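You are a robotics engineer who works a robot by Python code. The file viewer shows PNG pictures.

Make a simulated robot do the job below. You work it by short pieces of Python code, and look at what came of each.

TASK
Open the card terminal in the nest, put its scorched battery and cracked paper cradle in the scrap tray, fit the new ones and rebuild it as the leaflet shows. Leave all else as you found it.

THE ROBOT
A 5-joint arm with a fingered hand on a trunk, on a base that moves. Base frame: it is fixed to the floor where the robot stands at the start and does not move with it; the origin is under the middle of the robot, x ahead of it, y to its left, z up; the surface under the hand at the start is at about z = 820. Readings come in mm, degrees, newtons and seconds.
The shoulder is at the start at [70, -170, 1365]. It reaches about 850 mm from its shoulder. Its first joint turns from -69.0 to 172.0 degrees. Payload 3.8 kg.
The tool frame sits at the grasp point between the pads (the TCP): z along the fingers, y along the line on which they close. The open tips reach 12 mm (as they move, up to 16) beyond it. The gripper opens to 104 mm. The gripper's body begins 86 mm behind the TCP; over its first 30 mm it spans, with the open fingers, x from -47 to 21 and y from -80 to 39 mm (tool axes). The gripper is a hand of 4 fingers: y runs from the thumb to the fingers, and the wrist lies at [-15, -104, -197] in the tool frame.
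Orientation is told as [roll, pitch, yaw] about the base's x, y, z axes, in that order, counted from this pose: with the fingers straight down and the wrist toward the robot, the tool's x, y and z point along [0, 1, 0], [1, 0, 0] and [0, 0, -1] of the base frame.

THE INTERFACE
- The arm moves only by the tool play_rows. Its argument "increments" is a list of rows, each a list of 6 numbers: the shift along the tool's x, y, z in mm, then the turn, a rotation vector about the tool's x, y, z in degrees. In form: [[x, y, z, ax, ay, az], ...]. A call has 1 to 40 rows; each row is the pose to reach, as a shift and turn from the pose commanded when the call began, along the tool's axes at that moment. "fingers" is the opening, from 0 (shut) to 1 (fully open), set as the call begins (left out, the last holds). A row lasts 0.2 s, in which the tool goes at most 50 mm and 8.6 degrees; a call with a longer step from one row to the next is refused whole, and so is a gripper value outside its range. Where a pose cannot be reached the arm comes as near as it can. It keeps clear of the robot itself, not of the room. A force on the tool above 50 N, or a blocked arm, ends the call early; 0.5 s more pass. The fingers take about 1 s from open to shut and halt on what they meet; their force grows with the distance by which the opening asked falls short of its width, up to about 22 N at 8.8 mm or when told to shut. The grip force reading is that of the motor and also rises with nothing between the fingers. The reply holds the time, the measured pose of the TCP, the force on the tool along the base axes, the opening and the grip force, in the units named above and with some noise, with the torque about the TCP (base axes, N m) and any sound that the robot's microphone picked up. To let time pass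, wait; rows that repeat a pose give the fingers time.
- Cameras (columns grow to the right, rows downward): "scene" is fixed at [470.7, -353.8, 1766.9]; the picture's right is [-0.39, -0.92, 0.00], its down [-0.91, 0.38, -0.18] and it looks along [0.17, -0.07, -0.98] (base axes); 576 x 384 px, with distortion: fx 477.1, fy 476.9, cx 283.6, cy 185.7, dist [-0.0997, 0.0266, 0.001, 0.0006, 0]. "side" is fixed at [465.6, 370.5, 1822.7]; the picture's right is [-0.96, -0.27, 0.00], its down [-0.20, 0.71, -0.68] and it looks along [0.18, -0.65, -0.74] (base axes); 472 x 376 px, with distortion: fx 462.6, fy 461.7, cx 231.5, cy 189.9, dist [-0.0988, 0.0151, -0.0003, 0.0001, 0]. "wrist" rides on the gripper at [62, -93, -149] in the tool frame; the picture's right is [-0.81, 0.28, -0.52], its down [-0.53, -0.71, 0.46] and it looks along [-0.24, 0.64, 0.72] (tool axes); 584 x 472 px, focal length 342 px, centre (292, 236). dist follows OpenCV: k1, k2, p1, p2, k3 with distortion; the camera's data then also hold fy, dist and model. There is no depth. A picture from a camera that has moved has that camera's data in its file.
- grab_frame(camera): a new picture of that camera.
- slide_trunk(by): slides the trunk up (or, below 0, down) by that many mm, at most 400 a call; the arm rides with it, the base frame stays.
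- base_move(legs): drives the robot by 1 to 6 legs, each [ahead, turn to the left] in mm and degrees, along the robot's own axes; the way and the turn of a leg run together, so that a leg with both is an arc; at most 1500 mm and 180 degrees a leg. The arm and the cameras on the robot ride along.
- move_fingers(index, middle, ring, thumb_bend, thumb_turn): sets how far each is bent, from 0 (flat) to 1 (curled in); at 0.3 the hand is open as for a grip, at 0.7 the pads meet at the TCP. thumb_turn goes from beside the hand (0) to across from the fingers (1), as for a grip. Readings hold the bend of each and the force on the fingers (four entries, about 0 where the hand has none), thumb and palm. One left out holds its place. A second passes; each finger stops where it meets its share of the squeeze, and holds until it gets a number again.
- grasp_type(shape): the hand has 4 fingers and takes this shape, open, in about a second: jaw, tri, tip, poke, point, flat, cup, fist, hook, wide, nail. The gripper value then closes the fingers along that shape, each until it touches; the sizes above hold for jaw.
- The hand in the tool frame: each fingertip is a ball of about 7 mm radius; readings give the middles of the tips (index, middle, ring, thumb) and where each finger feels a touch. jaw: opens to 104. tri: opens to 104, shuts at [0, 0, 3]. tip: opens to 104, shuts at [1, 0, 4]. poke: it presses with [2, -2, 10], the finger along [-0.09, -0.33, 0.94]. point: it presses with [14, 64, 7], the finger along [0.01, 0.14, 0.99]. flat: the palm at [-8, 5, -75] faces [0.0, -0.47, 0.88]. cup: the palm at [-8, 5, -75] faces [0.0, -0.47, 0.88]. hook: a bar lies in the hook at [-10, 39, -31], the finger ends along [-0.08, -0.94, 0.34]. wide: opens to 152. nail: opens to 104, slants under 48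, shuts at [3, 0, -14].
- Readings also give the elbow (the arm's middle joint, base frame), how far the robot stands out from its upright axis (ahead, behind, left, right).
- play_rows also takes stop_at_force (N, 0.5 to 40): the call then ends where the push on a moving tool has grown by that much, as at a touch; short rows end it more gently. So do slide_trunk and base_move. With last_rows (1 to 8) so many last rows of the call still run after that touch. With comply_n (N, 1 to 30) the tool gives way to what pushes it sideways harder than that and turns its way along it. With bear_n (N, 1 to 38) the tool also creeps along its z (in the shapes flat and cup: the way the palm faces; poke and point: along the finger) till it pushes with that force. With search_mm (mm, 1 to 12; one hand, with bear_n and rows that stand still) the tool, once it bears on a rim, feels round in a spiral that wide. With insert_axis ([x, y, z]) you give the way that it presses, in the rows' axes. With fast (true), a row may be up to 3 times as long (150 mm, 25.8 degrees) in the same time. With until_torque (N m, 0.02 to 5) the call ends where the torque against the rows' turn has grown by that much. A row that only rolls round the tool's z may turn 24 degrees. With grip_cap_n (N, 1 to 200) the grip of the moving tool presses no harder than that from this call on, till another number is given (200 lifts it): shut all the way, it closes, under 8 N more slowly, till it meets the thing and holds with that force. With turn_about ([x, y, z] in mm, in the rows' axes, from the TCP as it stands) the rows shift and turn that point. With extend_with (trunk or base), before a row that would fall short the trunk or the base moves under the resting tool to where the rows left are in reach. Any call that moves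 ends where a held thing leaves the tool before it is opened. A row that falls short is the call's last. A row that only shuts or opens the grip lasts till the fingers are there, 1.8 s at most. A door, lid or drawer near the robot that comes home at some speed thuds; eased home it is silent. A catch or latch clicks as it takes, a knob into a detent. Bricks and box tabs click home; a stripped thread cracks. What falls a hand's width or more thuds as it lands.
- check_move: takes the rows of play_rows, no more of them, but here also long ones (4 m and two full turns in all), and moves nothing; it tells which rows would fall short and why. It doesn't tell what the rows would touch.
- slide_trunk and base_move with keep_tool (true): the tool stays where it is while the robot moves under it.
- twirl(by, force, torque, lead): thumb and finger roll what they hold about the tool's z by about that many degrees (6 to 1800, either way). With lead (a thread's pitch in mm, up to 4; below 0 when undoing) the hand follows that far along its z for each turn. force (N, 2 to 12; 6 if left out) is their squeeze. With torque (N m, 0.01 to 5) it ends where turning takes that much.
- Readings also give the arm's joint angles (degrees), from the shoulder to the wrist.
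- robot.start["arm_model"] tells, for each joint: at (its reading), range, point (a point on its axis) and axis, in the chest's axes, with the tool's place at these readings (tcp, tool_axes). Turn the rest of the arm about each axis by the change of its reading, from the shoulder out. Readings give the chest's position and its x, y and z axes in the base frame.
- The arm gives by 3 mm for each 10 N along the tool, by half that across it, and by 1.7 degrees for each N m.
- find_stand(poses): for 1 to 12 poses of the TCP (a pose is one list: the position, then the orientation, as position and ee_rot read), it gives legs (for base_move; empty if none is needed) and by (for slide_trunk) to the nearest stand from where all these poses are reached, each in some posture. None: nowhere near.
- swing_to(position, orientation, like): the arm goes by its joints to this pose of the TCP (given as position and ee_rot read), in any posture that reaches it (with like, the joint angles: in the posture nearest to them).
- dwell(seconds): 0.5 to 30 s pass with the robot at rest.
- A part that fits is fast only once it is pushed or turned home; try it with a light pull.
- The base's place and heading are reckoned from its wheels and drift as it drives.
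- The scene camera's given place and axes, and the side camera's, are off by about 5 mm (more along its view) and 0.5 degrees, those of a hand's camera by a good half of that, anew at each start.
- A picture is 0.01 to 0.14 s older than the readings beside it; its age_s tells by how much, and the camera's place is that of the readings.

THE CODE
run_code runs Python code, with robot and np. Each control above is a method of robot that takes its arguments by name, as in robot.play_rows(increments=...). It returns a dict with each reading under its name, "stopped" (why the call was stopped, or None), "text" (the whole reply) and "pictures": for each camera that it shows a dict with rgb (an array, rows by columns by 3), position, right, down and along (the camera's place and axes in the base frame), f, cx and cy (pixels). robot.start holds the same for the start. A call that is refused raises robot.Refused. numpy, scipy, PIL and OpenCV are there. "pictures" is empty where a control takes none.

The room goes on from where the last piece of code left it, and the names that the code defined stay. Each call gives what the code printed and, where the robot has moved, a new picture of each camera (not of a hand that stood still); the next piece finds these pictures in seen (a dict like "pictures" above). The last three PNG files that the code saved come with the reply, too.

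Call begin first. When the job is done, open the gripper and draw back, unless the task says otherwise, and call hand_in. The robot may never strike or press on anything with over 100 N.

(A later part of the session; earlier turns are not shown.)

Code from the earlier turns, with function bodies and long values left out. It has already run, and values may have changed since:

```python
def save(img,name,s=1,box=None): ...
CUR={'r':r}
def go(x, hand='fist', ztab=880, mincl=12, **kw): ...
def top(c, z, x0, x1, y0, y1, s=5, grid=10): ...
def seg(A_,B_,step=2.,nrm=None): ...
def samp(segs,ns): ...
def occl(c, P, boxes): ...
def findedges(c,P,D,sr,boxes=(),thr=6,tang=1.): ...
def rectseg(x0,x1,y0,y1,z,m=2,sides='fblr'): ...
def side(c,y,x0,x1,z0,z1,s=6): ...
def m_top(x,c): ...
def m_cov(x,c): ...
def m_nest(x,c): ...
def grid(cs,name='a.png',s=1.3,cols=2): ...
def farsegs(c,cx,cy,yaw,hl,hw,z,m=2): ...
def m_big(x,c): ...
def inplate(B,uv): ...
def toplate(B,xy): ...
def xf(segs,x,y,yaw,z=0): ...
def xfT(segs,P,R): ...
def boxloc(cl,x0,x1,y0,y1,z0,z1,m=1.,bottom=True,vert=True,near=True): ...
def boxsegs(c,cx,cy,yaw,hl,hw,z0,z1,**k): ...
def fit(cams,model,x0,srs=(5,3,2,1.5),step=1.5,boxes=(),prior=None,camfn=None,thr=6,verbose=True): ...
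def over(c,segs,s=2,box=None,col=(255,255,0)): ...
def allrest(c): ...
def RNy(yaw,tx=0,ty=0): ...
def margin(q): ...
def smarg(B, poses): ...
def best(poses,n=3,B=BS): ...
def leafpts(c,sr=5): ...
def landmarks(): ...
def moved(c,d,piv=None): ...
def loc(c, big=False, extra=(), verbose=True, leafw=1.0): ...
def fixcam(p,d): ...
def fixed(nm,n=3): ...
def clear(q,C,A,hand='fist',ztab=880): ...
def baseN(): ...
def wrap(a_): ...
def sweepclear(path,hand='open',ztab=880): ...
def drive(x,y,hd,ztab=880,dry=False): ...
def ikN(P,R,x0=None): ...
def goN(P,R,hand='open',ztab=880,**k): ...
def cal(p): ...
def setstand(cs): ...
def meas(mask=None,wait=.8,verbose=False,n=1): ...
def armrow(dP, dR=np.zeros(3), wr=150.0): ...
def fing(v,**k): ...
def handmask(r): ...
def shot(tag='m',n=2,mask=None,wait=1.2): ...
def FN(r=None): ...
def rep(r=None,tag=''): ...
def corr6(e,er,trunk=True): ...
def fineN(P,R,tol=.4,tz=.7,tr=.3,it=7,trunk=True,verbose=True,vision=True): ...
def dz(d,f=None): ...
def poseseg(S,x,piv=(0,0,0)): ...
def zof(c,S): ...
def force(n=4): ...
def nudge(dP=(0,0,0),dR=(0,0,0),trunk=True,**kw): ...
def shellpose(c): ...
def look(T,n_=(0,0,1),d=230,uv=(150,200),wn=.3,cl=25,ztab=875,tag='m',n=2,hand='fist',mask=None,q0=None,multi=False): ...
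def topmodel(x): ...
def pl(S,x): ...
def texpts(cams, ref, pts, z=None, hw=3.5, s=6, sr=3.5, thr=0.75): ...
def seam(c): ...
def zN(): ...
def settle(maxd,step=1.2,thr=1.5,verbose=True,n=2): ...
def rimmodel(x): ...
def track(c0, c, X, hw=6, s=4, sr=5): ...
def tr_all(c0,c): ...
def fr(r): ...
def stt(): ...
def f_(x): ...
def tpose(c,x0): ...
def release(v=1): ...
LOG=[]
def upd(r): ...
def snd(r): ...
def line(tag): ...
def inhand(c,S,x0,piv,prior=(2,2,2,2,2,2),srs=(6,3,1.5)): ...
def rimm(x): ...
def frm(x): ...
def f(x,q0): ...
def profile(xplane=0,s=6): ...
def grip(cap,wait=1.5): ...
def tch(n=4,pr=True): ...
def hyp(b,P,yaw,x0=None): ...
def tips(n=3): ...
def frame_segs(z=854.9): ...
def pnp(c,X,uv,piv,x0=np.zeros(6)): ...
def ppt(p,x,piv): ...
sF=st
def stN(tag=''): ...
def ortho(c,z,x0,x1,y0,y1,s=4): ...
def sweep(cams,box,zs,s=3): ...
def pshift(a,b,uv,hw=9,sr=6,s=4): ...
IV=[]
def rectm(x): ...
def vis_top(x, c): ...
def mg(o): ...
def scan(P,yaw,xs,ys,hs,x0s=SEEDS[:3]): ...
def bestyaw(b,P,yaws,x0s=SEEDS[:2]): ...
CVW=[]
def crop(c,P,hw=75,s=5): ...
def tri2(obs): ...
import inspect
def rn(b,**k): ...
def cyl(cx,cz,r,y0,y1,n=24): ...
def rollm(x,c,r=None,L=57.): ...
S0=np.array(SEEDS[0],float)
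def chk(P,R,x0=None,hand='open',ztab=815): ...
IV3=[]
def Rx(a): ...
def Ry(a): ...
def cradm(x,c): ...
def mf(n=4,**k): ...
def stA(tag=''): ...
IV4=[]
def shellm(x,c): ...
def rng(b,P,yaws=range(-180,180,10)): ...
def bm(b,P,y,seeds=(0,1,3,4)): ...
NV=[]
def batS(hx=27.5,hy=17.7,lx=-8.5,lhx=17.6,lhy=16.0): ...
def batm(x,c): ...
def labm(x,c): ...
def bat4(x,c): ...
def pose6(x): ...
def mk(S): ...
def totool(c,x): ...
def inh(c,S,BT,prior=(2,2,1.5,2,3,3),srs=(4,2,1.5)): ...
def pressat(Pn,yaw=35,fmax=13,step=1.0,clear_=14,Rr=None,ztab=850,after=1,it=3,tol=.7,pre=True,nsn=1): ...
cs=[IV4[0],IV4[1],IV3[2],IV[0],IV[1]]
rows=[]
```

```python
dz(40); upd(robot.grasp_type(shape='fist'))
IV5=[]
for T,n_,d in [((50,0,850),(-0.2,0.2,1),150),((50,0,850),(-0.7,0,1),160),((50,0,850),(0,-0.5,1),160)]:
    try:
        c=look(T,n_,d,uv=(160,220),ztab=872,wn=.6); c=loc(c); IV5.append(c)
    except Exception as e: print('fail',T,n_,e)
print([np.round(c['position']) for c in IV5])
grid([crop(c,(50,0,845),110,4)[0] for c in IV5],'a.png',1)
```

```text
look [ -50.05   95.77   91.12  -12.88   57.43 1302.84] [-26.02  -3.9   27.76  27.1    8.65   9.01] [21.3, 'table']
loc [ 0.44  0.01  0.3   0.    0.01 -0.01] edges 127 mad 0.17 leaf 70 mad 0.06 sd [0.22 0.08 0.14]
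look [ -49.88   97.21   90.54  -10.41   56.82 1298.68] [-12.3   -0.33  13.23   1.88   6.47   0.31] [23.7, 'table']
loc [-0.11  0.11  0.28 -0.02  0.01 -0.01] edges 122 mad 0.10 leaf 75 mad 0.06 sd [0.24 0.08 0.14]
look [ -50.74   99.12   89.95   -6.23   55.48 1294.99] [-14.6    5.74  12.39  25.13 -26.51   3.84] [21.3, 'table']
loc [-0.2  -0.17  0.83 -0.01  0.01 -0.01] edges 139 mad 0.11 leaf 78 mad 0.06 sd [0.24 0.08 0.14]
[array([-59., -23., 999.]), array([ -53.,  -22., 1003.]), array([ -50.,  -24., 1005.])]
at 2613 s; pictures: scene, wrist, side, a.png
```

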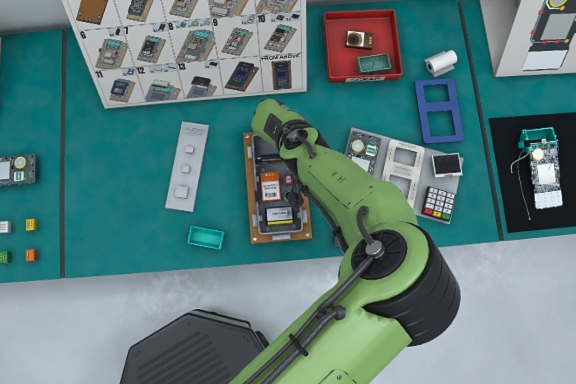

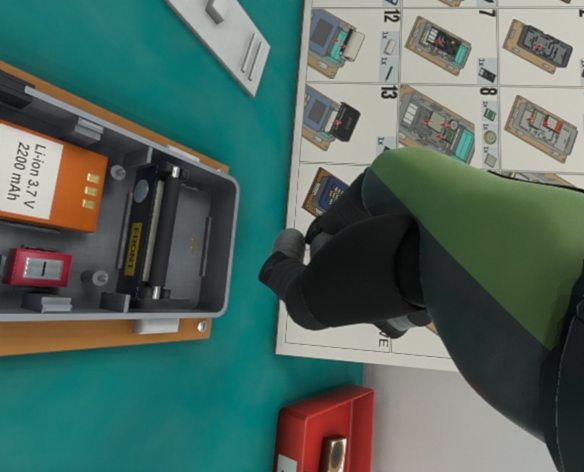

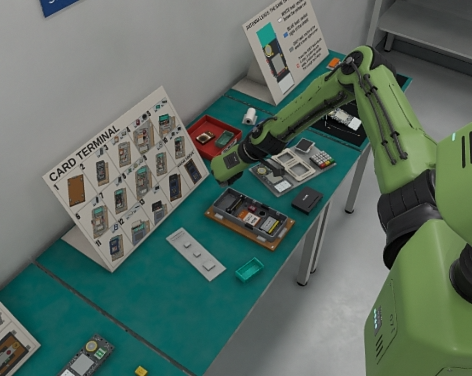

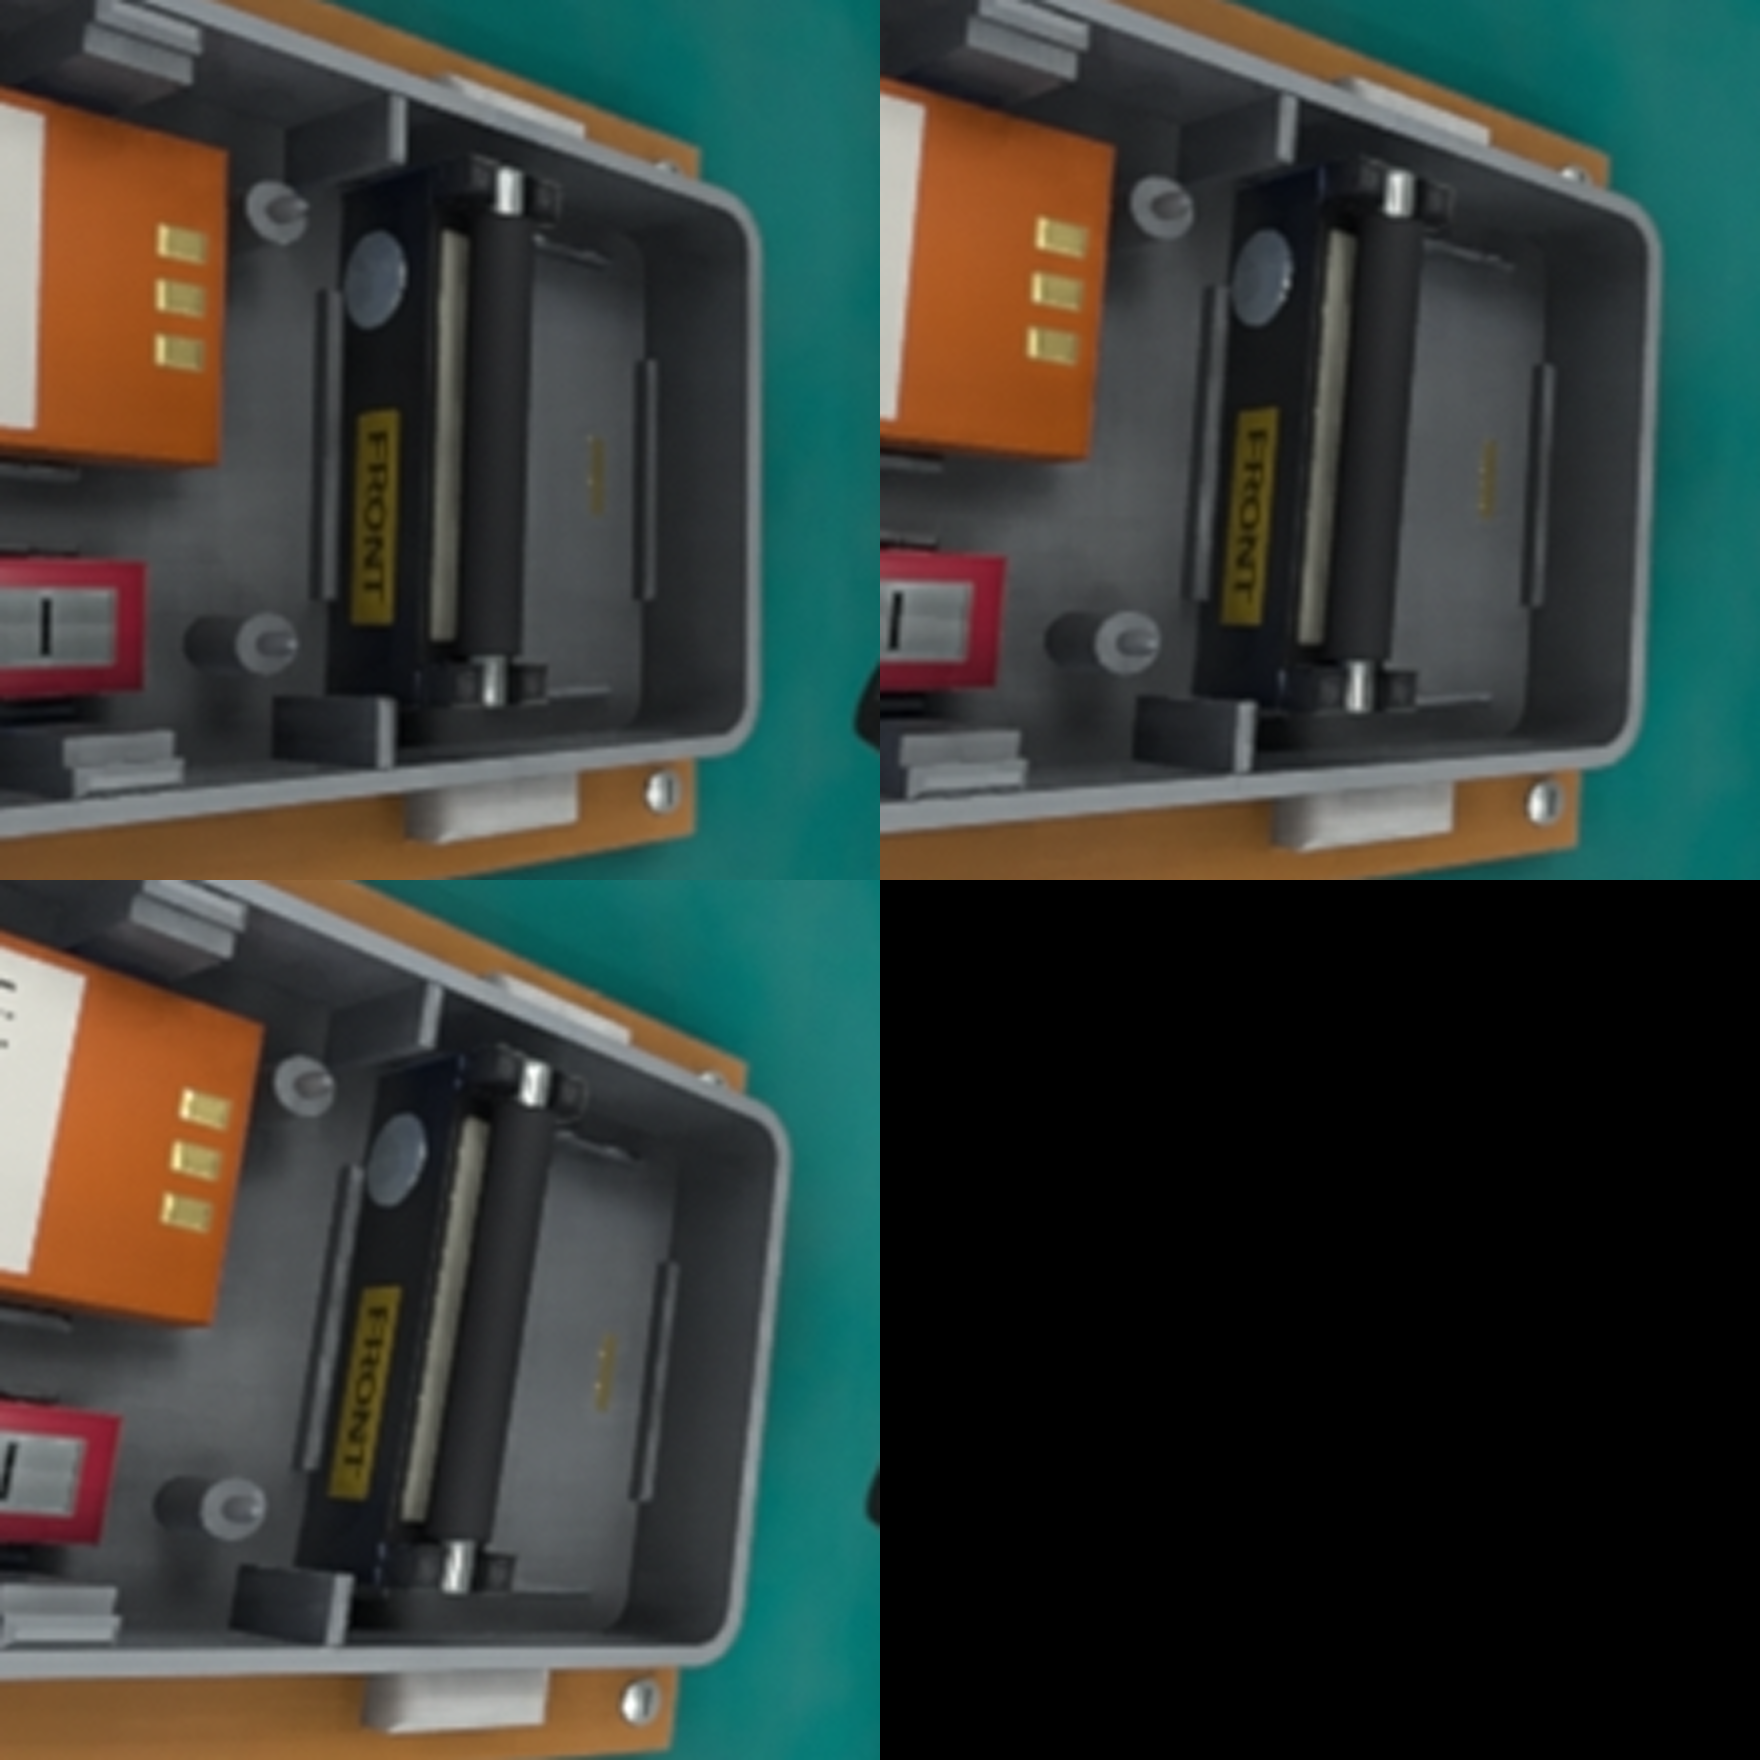

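```python
rows=[]
for z in (852.6,858.5):
    rows.append(np.hstack([top(c,z,30,64,-44,44,9,10) for c in (IV[1],IV5[1])]))
save(np.vstack(rows),'a.png')
print(fit([IV5[1]],shellm,[0,0,0],srs=(3,2,1.5)),fit([IV[1]],shellm,[0,0,0],srs=(3,2,1.5)))
```

```text
fit [-0.14 -0.33 -0.08] n 337 mad 0.08 inl 0.99 sd [0.06 0.02 0.03]
fit [-140.7     0.47   -0.69] n 22 mad 0.24 inl 0.64 sd [0.87 2.9  1.99]
[-0.14 -0.33 -0.08] [-140.7     0.47   -0.69]
at 2613 s; pictures: a.png
```

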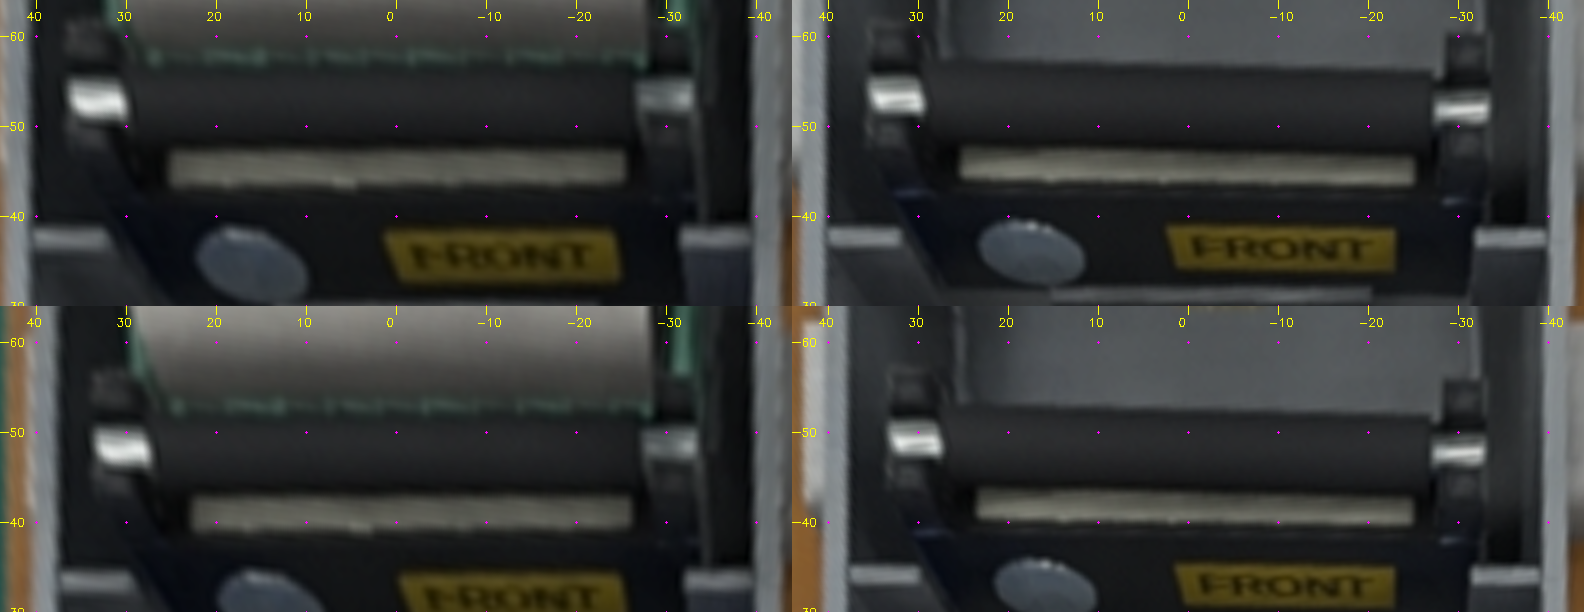

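```python
src=inspect.getsource(pressat).replace("zN()-P_[2]<-12","zN()-P_[2]<-dmax").replace("nsn=1)","nsn=1,dmax=3.5)")
exec(src)
x=ikN((50,-2,900),RNy(85),S0); go(x,ztab=860)
upd(robot.grasp_type(shape='poke')); T=tips(); TP=T[0].copy()
pressat((50.0,-2,861),yaw=85,clear_=12,nsn=2,fmax=7,tol=.4,it=4)
```

```text
bend [0.71, 0.93, 0.95, 1.0, 1.0] idx [2.1 0.9 3.3] mid [ -9.6  -3.  -46.4] ring [-25.4  -5.8 -54.9] thb [  6.   -3.2 -41.2]
chk ([-56.4, 109.2, 66.6, 56.2, 60.1, 1212.9], 9.6, [42.8, 'table'])
1.7:0.6 1.5:2.7 0.6:6.0 1.0:6.0 1.0:9.0 F [-0.  -1.3  9. ] touch [[47.7, 1.9, 860.5], None, None, None]
at 2639 s; pictures: scene, wrist, side
```

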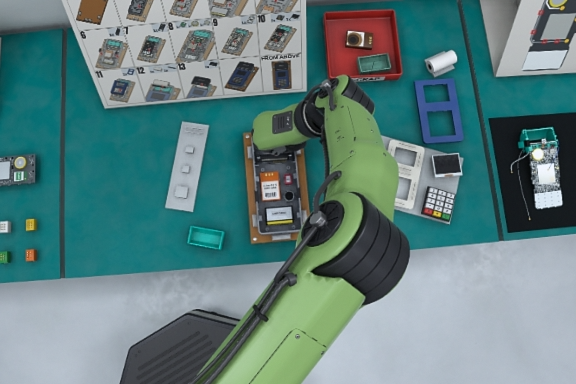

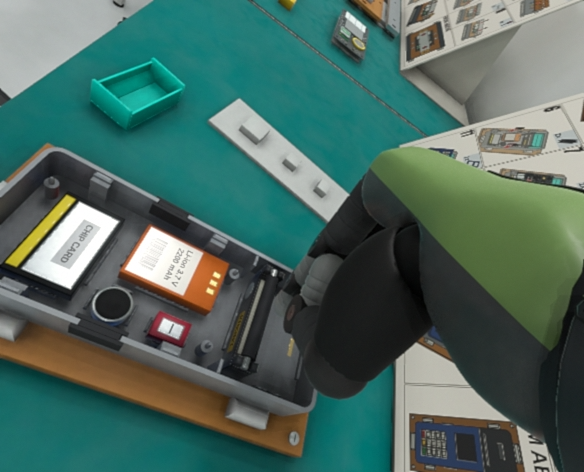

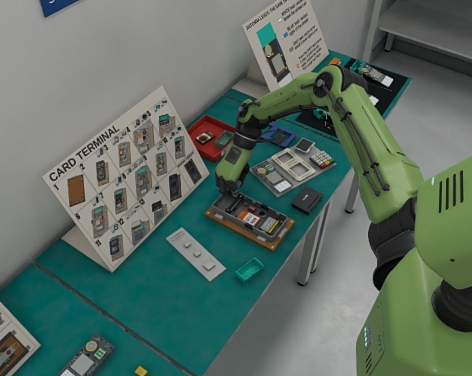

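```python
rows=[]
for z in (856.5,858.5):
    rows.append(np.hstack([top(c,z,34,62,20,42,14,5) for c in (IV5[0],IV5[1],IV4[1],IV3[2],IV[0])]))
save(np.vstack(rows),'a.png')
R_=RNy(5); P_=np.array([42.0,28.5,858.5+6.5])-R_@TP
print(chk(P_,R_))
x=ikN(P_+[0,0,30],R_); go(x,hand='fist',ztab=855); dz(-22)
c=fineN(P_+[0,0,7],R_,tol=.4,tz=2,tr=.8,it=4)
T=tips(); print(np.round(c['P']+c['R']@T[0],1))
save(crop(c,(45,30,858),60,7)[0],'b.png')
```

```text
([-58.1, 103.7, 102.2, -25.4, 121.6, 1293.3], 7.9, [40.3, 'table'])
fine 2 err [-0.1   0.01 -0.07] [-0.06 -0.06 -0.01]
bend [0.71, 0.93, 0.95, 1.0, 1.0] idx [2.3 1.8 3. ] mid [ -9.6  -3.  -46.4] ring [-25.4  -5.8 -54.9] thb [  6.   -3.2 -41.2]
[ 42.8  28.8 872.2]
at 2654 s; pictures: scene, wrist, side, a.png, b.png
```

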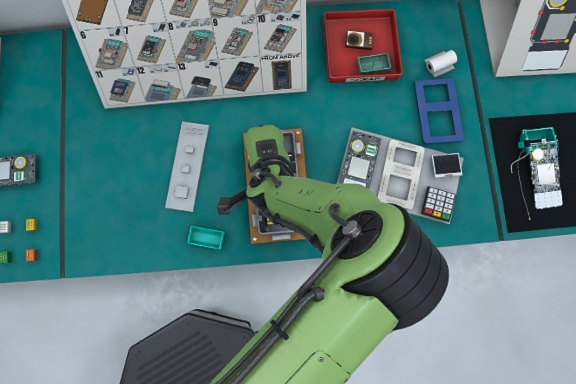

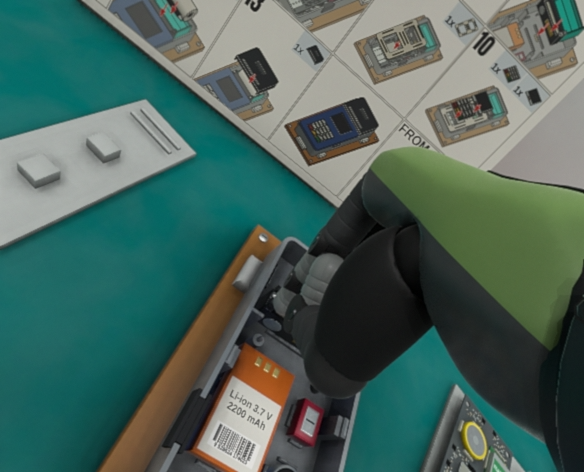

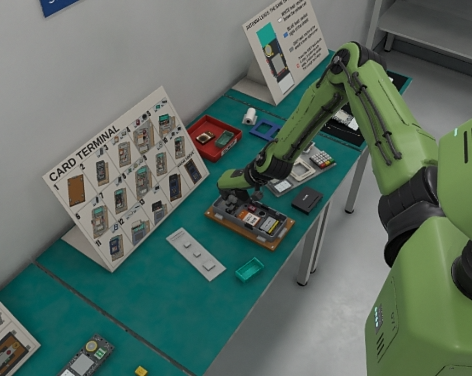

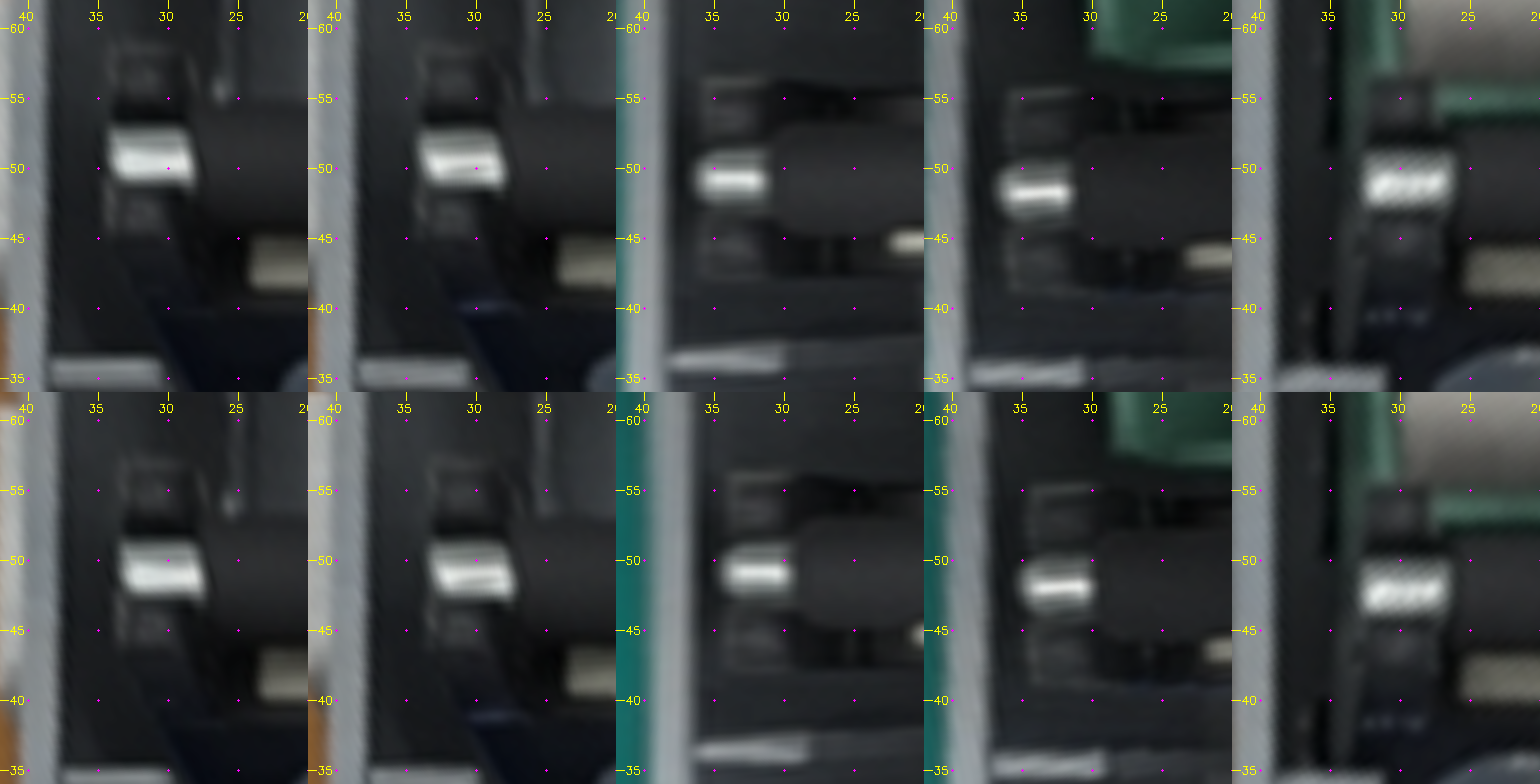

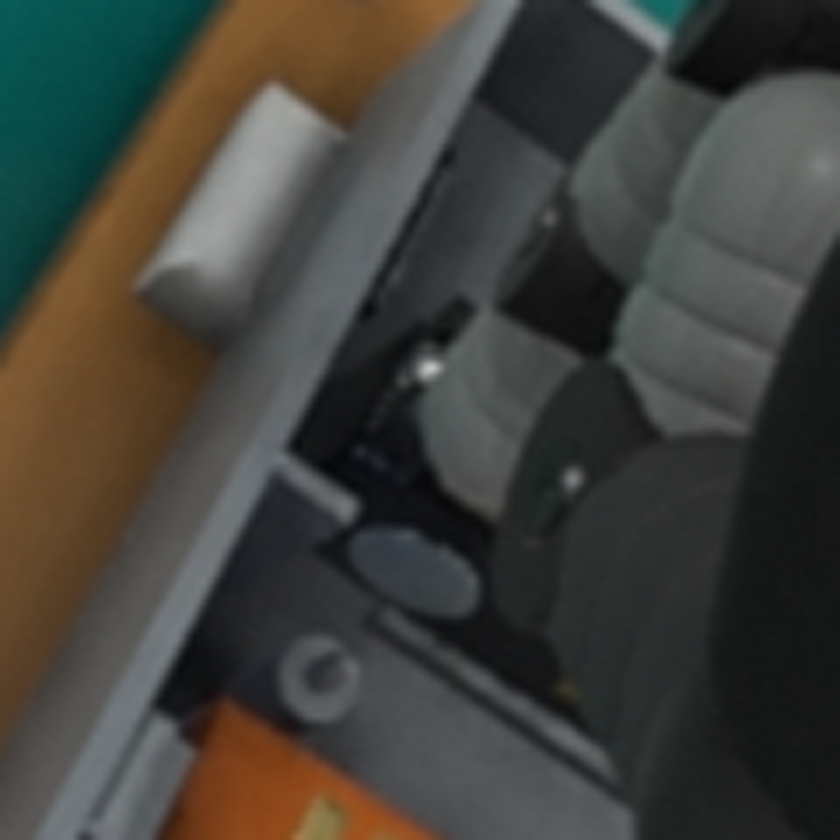

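```python
nudge((-1.0,0.3,0),trunk=False)
dz(-2.5); F=settle(6,1.0,1.0)
F,c=stA('t')
```

```text
NOTE {'heard': 'snap'}
settle 872.0:0.4 870.8:0.8 869.9:1.8 F [-1.22  0.03  1.85  0.02  0.03 -0.01]
t z 870.1 F [-4.3 -0.8  2.8] M [0.01 0.03 0.01] ff [3.3, 0.1, 0.0, 0.1, 0.1, 0.0] w 0.2 gf 0.1
    P [ 40.1  27.2 870.1] touch [[43.0, 32.8, 859.8], None, None, None] tips [[40.1, 29.3, 867.3], [37.9, 17.5, 916.5], [36.5, 1.5, 925.0], [36.3, 33.0, 911.2]] bend [0.72, 0.93, 0.95, 1.0, 1.0]
at 2661 s; pictures: scene, wrist, side
```

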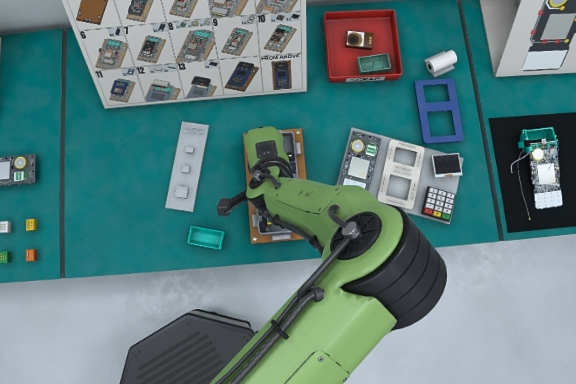

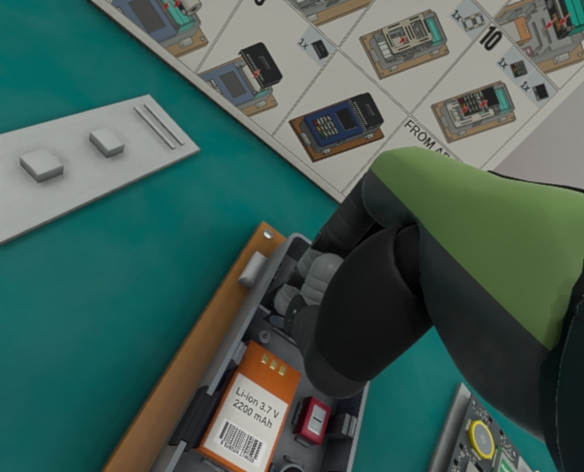

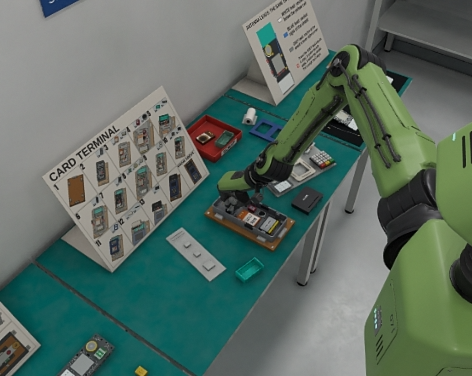

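```python
dz(4); F=sF('up',1); dz(40)
upd(robot.grasp_type(shape='fist'))
def cradS(top_=0):
    S=[]
    for sg in (-1,1):
        S.append(([-15,sg*31.9,0],[15,sg*31.9,0])); S.append(([-13,sg*29.5,0],[13,sg*29.5,0]))
        S.append(([sg*16.6,-27,-3],[sg*16.6,27,-3]))
    return S
ims=[]
for z in (838.5,841.5):
    ims.append(np.hstack([top(c,z,-125,-60,105,185,7,10) for c in (NV[0],NV[2],CVW[0])]))
save(np.vstack(ims),'a.png')
```

```text
up z 872.6 F [0.8 0.5 0.6] M [ 0.01 -0.02 -0.02] ff [0.1, 0.1, 0.0, 0.0, 0.0, 0.0] w 0.2 gf 0.0
at 2665 s; pictures: scene, wrist, side, a.png
```

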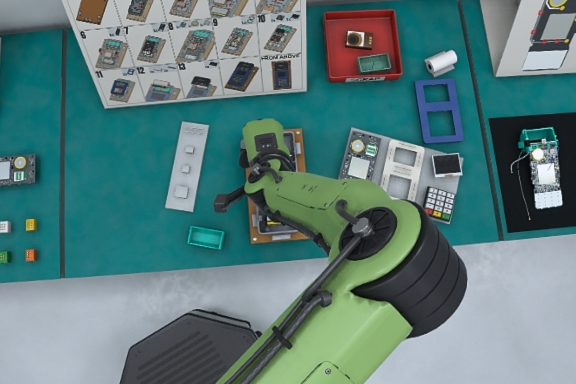

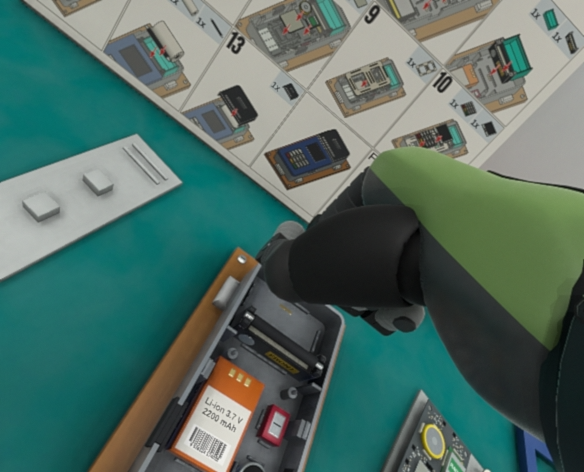

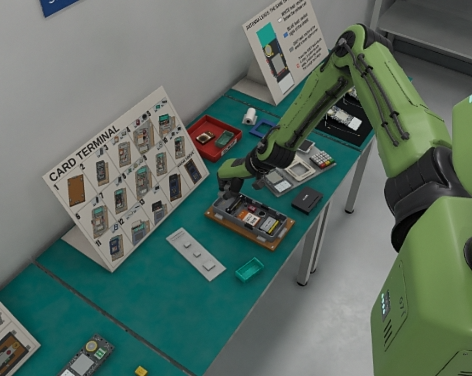

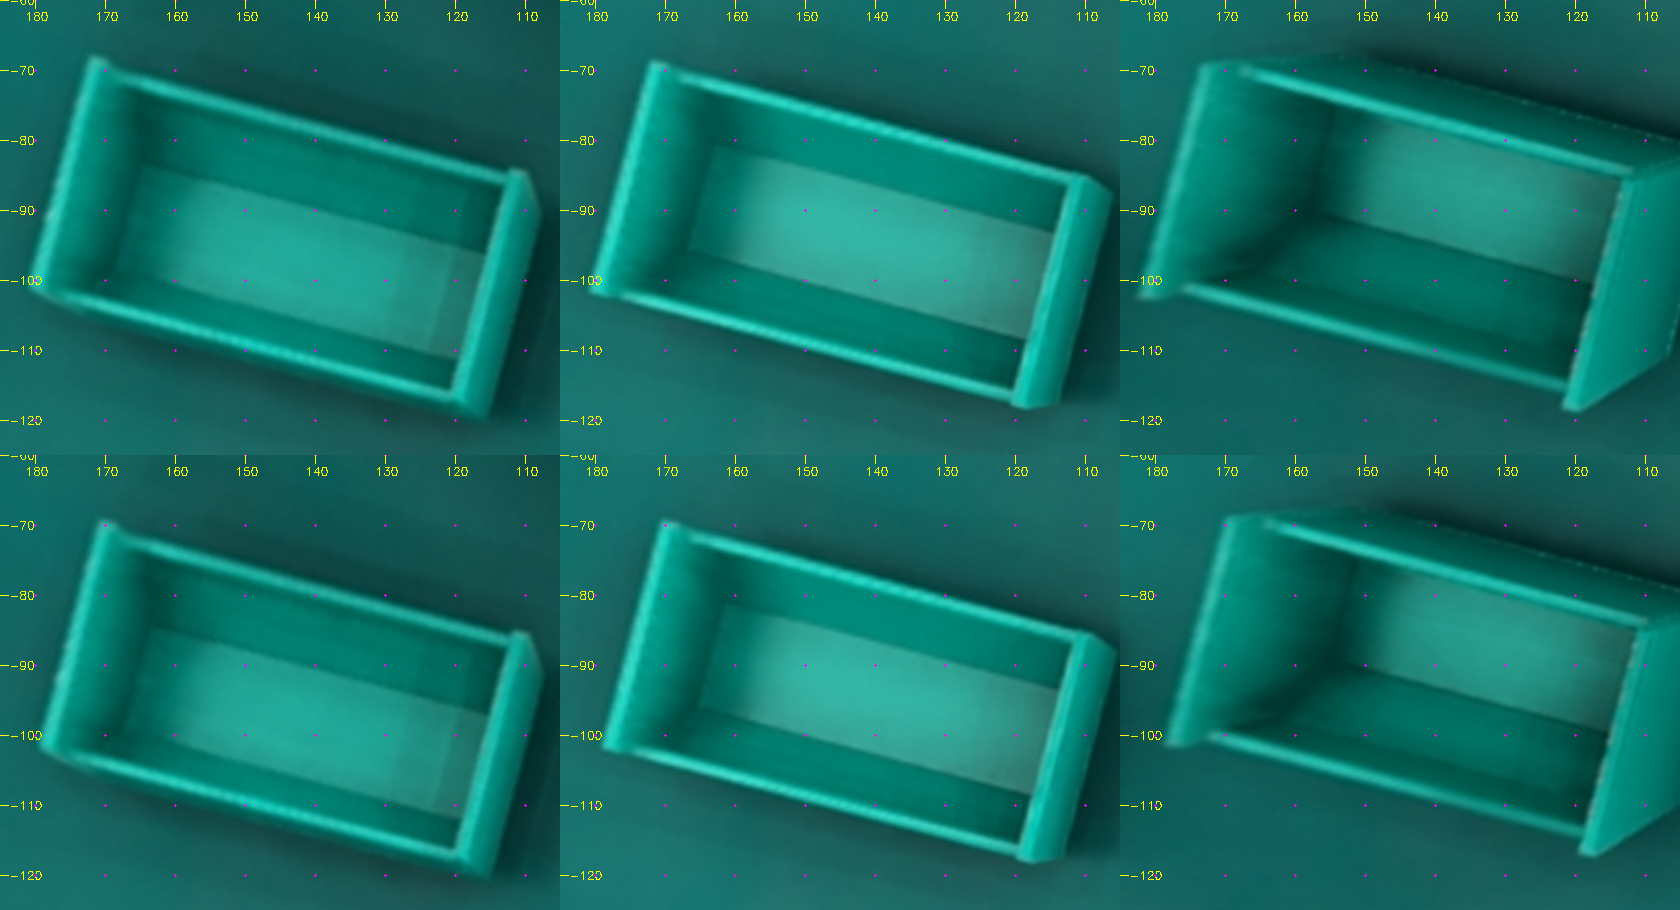

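```python
SC=[([-15,31.9,0],[15,31.9,0]),([-13,-29.5,0],[13,-29.5,0]),([16.6,-26,-3],[16.6,26,-3]),([-15,-27,-3],[-15,27,-3])]
R_C=RNy(75.4); PC=np.array([-93.5,144.8,842.2])
print(chk(PC,R_C,S0), chk((76,0,867),RNy(90),S0))
x=ikN(PC+[0,0,60],R_C,S0); go(x,hand='fist',ztab=860)
upd(robot.grasp_type(shape='tip')); fing(0.68,grip_cap_n=200); upd(robot.dwell(seconds=1)); T=tips()
dz(-42)
c=fineN(PC+[0,0,17],R_C,tol=.4,tz=1.5,tr=.3,it=5); print(c['dloc'],c['sd'])
def boxS(hx,hy,z0,z1): return rectseg(-hx,hx,-hy,hy,z0,m=0)+rectseg(-hx,hx,-hy,hy,z1,m=0)
xc=np.array([-93.6,144.4,841.6,-14.6,0,0])
save(over(c,mk(boxS(16.6,31.9,0,-20))(xc,c),4,(170,220,390,440)),'a.png')
```

```text
([-57.6, 101.7, 114.0, 3.6, 60.8, 1266.0], 8.4, [14.2, 'table']) ([-55.2, 113.6, 60.4, 65.6, 60.4, 1163.6], 10.8, [39.0, 'table'])
bend [0.43, 0.93, 0.95, 0.42, 1.0] idx [-0.1 42.1  4. ] mid [ -8.7  -4.4 -46.4] ring [-25.9  -6.7 -55.1] thb [  0.  -43.8   3.2]
fine 1 err [0.25 0.23 0.63] [-0.16 -0.01 -0.05]
[ 0.    0.01  0.01  0.   -0.    0.  ] [0.47 0.34 0.36 0.04 0.04 0.05]
at 2678 s; pictures: scene, wrist, side, a.png
```

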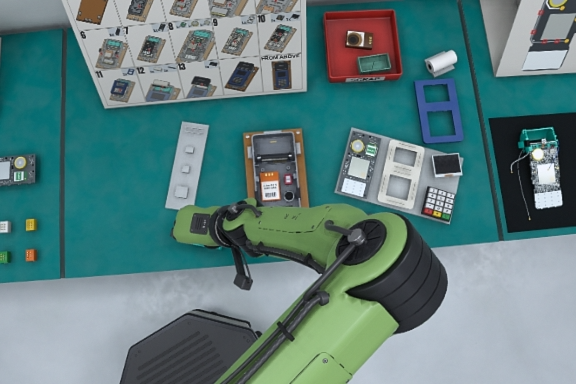

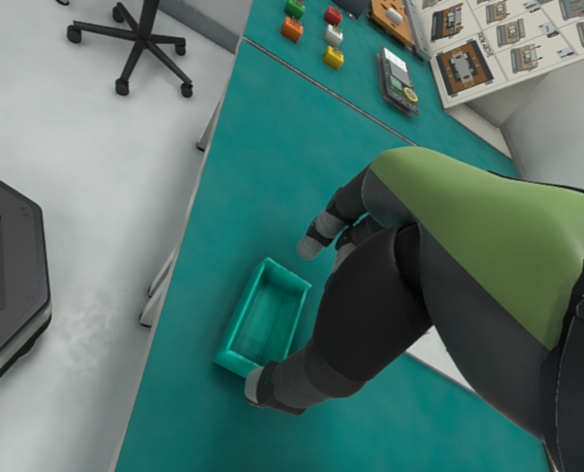

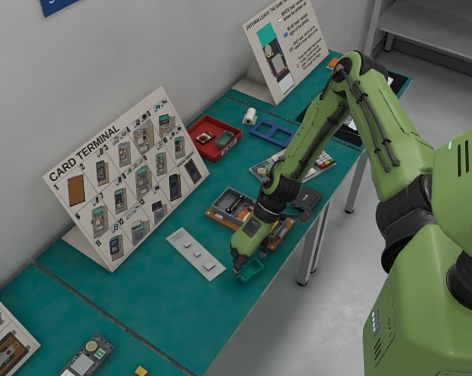

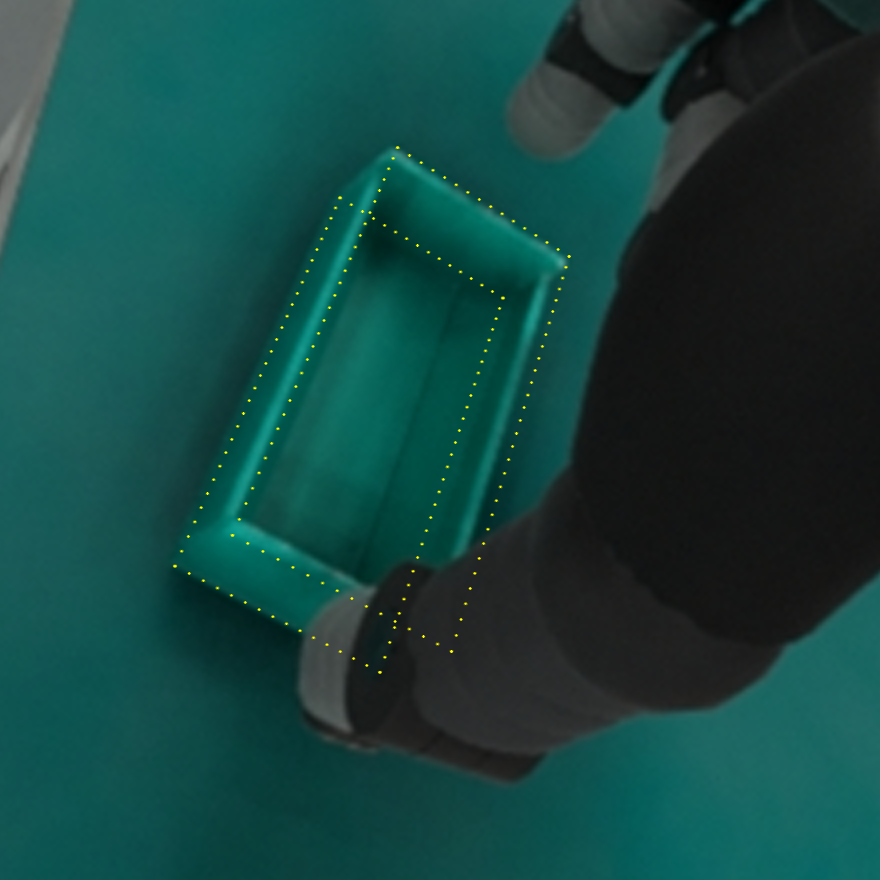

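```python
dz(-14); c=meas(); dz(-(c['P'][2]-841.6)); F,c=stN('dn')
grip(2); grip(4)
F,cd0=stN('g')
save(over(cd0,mk(boxS(16.6,31.9,0,-20))(xc,cd0),4,(170,220,390,440)),'a.png')
```

```text
dn z 840.5 F [-0.6  0.1 -0.2] M [ 0.   -0.02 -0.  ] ff [0.0, 0.0, 0.0, 0.0, 0.0, 0.0] w 71.8 gf 0.0
    P [-93.  144.6 840.9] touch [] tips [[-82.2, 185.3, 836.8], [-104.1, 102.3, 837.9]]
grip w 62.4 2.1 [1.6, 0.0, 0.1, 0.1, 1.6, 0.1] tips [[0.5, 37.3, 4.5], [-9.2, -4.4, -49.2], [-25.1, -7.1, -57.7], [-0.4, -39.1, 2.8]] touch [[-0.1, 31.0, 3.9], None, None, [0.5, -32.7, 3.2]] F [0.03 0.22 0.2 ]
grip w 60.8 3.6 [3.3, 0.0, 0.0, 0.0, 3.2, 0.0] tips [[-0.5, 35.6, 3.9], [-7.7, -4.5, -54.7], [-24.9, -6.1, -61.8], [-0.4, -39.1, 2.8]] touch [[0.5, 31.5, 4.6], None, None, [-0.3, -32.8, 3.7]] F [-0.35 -0.53  0.7 ]
g z 840.5 F [ 0.5  0.3 -0.4] M [ 0.04 -0.   -0.03] ff [3.2, 0.0, 0.0, 0.1, 3.3, 0.0] w 60.8 gf 3.4
    P [-93.  144.6 840.9] touch [[-85.0, 175.1, 837.0], [-100.8, 113.1, 838.1]] tips [[-83.5, 178.9, 836.9], [-102.6, 106.7, 838.3]]
at 2688 s; pictures: scene, wrist, side, a.png
```

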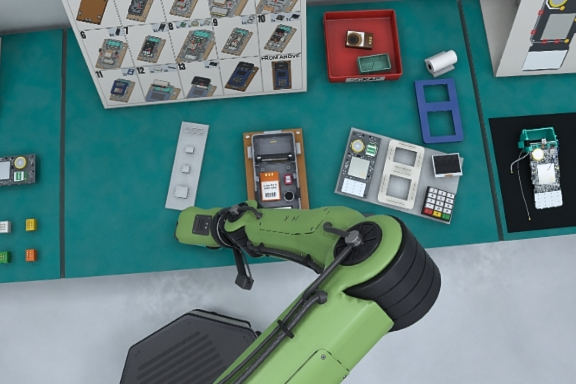

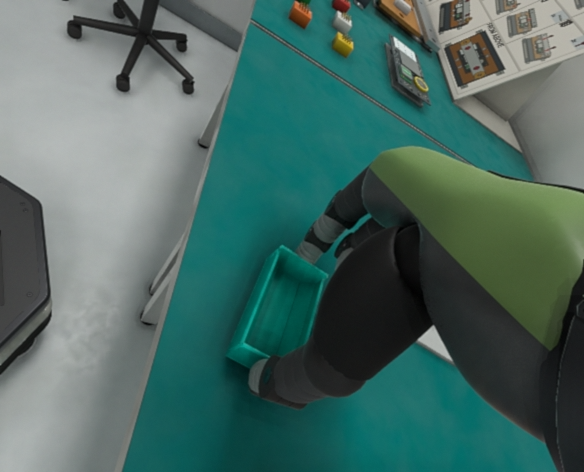

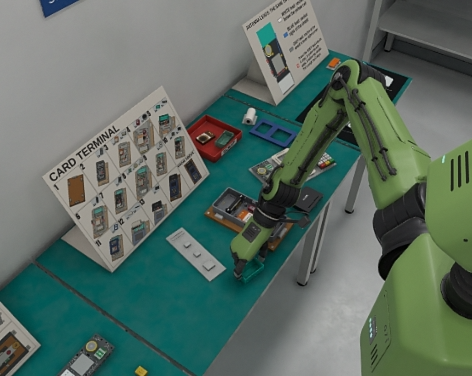

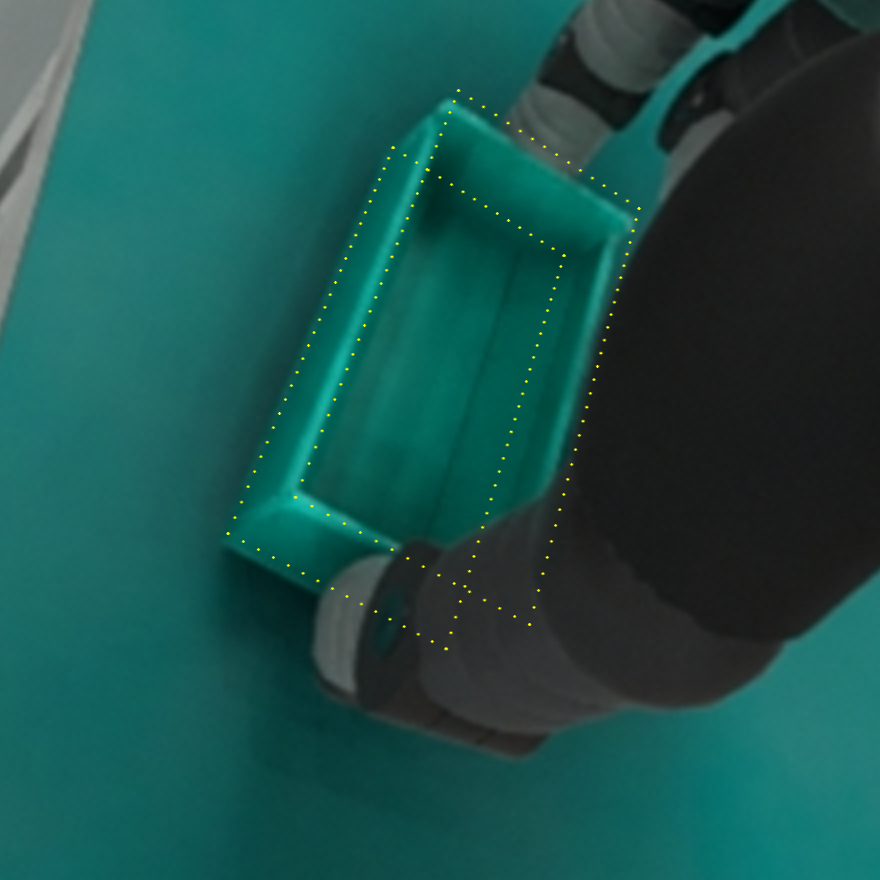

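```python
CT=totool(cd0,np.r_[xc[0]-0.4,xc[1]-1.2,xc[2:]]); print(CT[0])
w0=CUR['r']['width']
for d in (3,6): dz(d); F=sF('up',1)
assert CUR['r']['width']>w0-2.5
dz(65)
for P_,yw in [((-10,70,915),82),((76,0,905),90)]:
    x=ikN(P_,RNy(yw),S0); r=go(x,hand='open',ztab=858,mm=15,deg=3); print(np.round(x),r['stopped'],r['width'],r['finger forces'])
c=fineN((76.3,0.8,890),RNy(90),tol=.5,tz=2,tr=.3,it=4); print(c['dloc'],c['sd'])
xcc=np.r_[c['P']+c['R']@CT[0],0,0,0]
save(over(c,mk(boxS(16.6,31.9,0,-20))(xcc,c),4,(170,220,390,440)),'a.png')
```

```text
[ 0.58 -1.63 -0.66]
up z 842.4 F [0.8 0.4 0.1] M [0.   0.02 0.04] ff [3.4, 0.0, 0.0, 0.1, 3.4, 0.1] w 61.0 gf 4.0
up z 849.5 F [0.  0.5 0.8] M [ 0.01  0.03 -0.03] ff [3.4, 0.1, 0.0, 0.1, 3.5, 0.1] w 61.0 gf 4.7
[ -57.  106.   90.   31.   59. 1320.] None 61.0 [3.4, 0.0, 0.0, 0.0, 3.4, 0.0]
[ -55.  114.   60.   66.   60. 1201.] None 60.9 [3.5, 0.1, 0.1, 0.0, 3.5, 0.0]
fine 1 err [-0.23 -0.28 -0.35] [-0.17 -0.14 -0.29]
[ 0.08 -0.22  0.56  0.02  0.01  0.01] [0.23 0.08 0.19 0.04 0.04 0.04]
at 2704 s; pictures: scene, wrist, side, a.png
```

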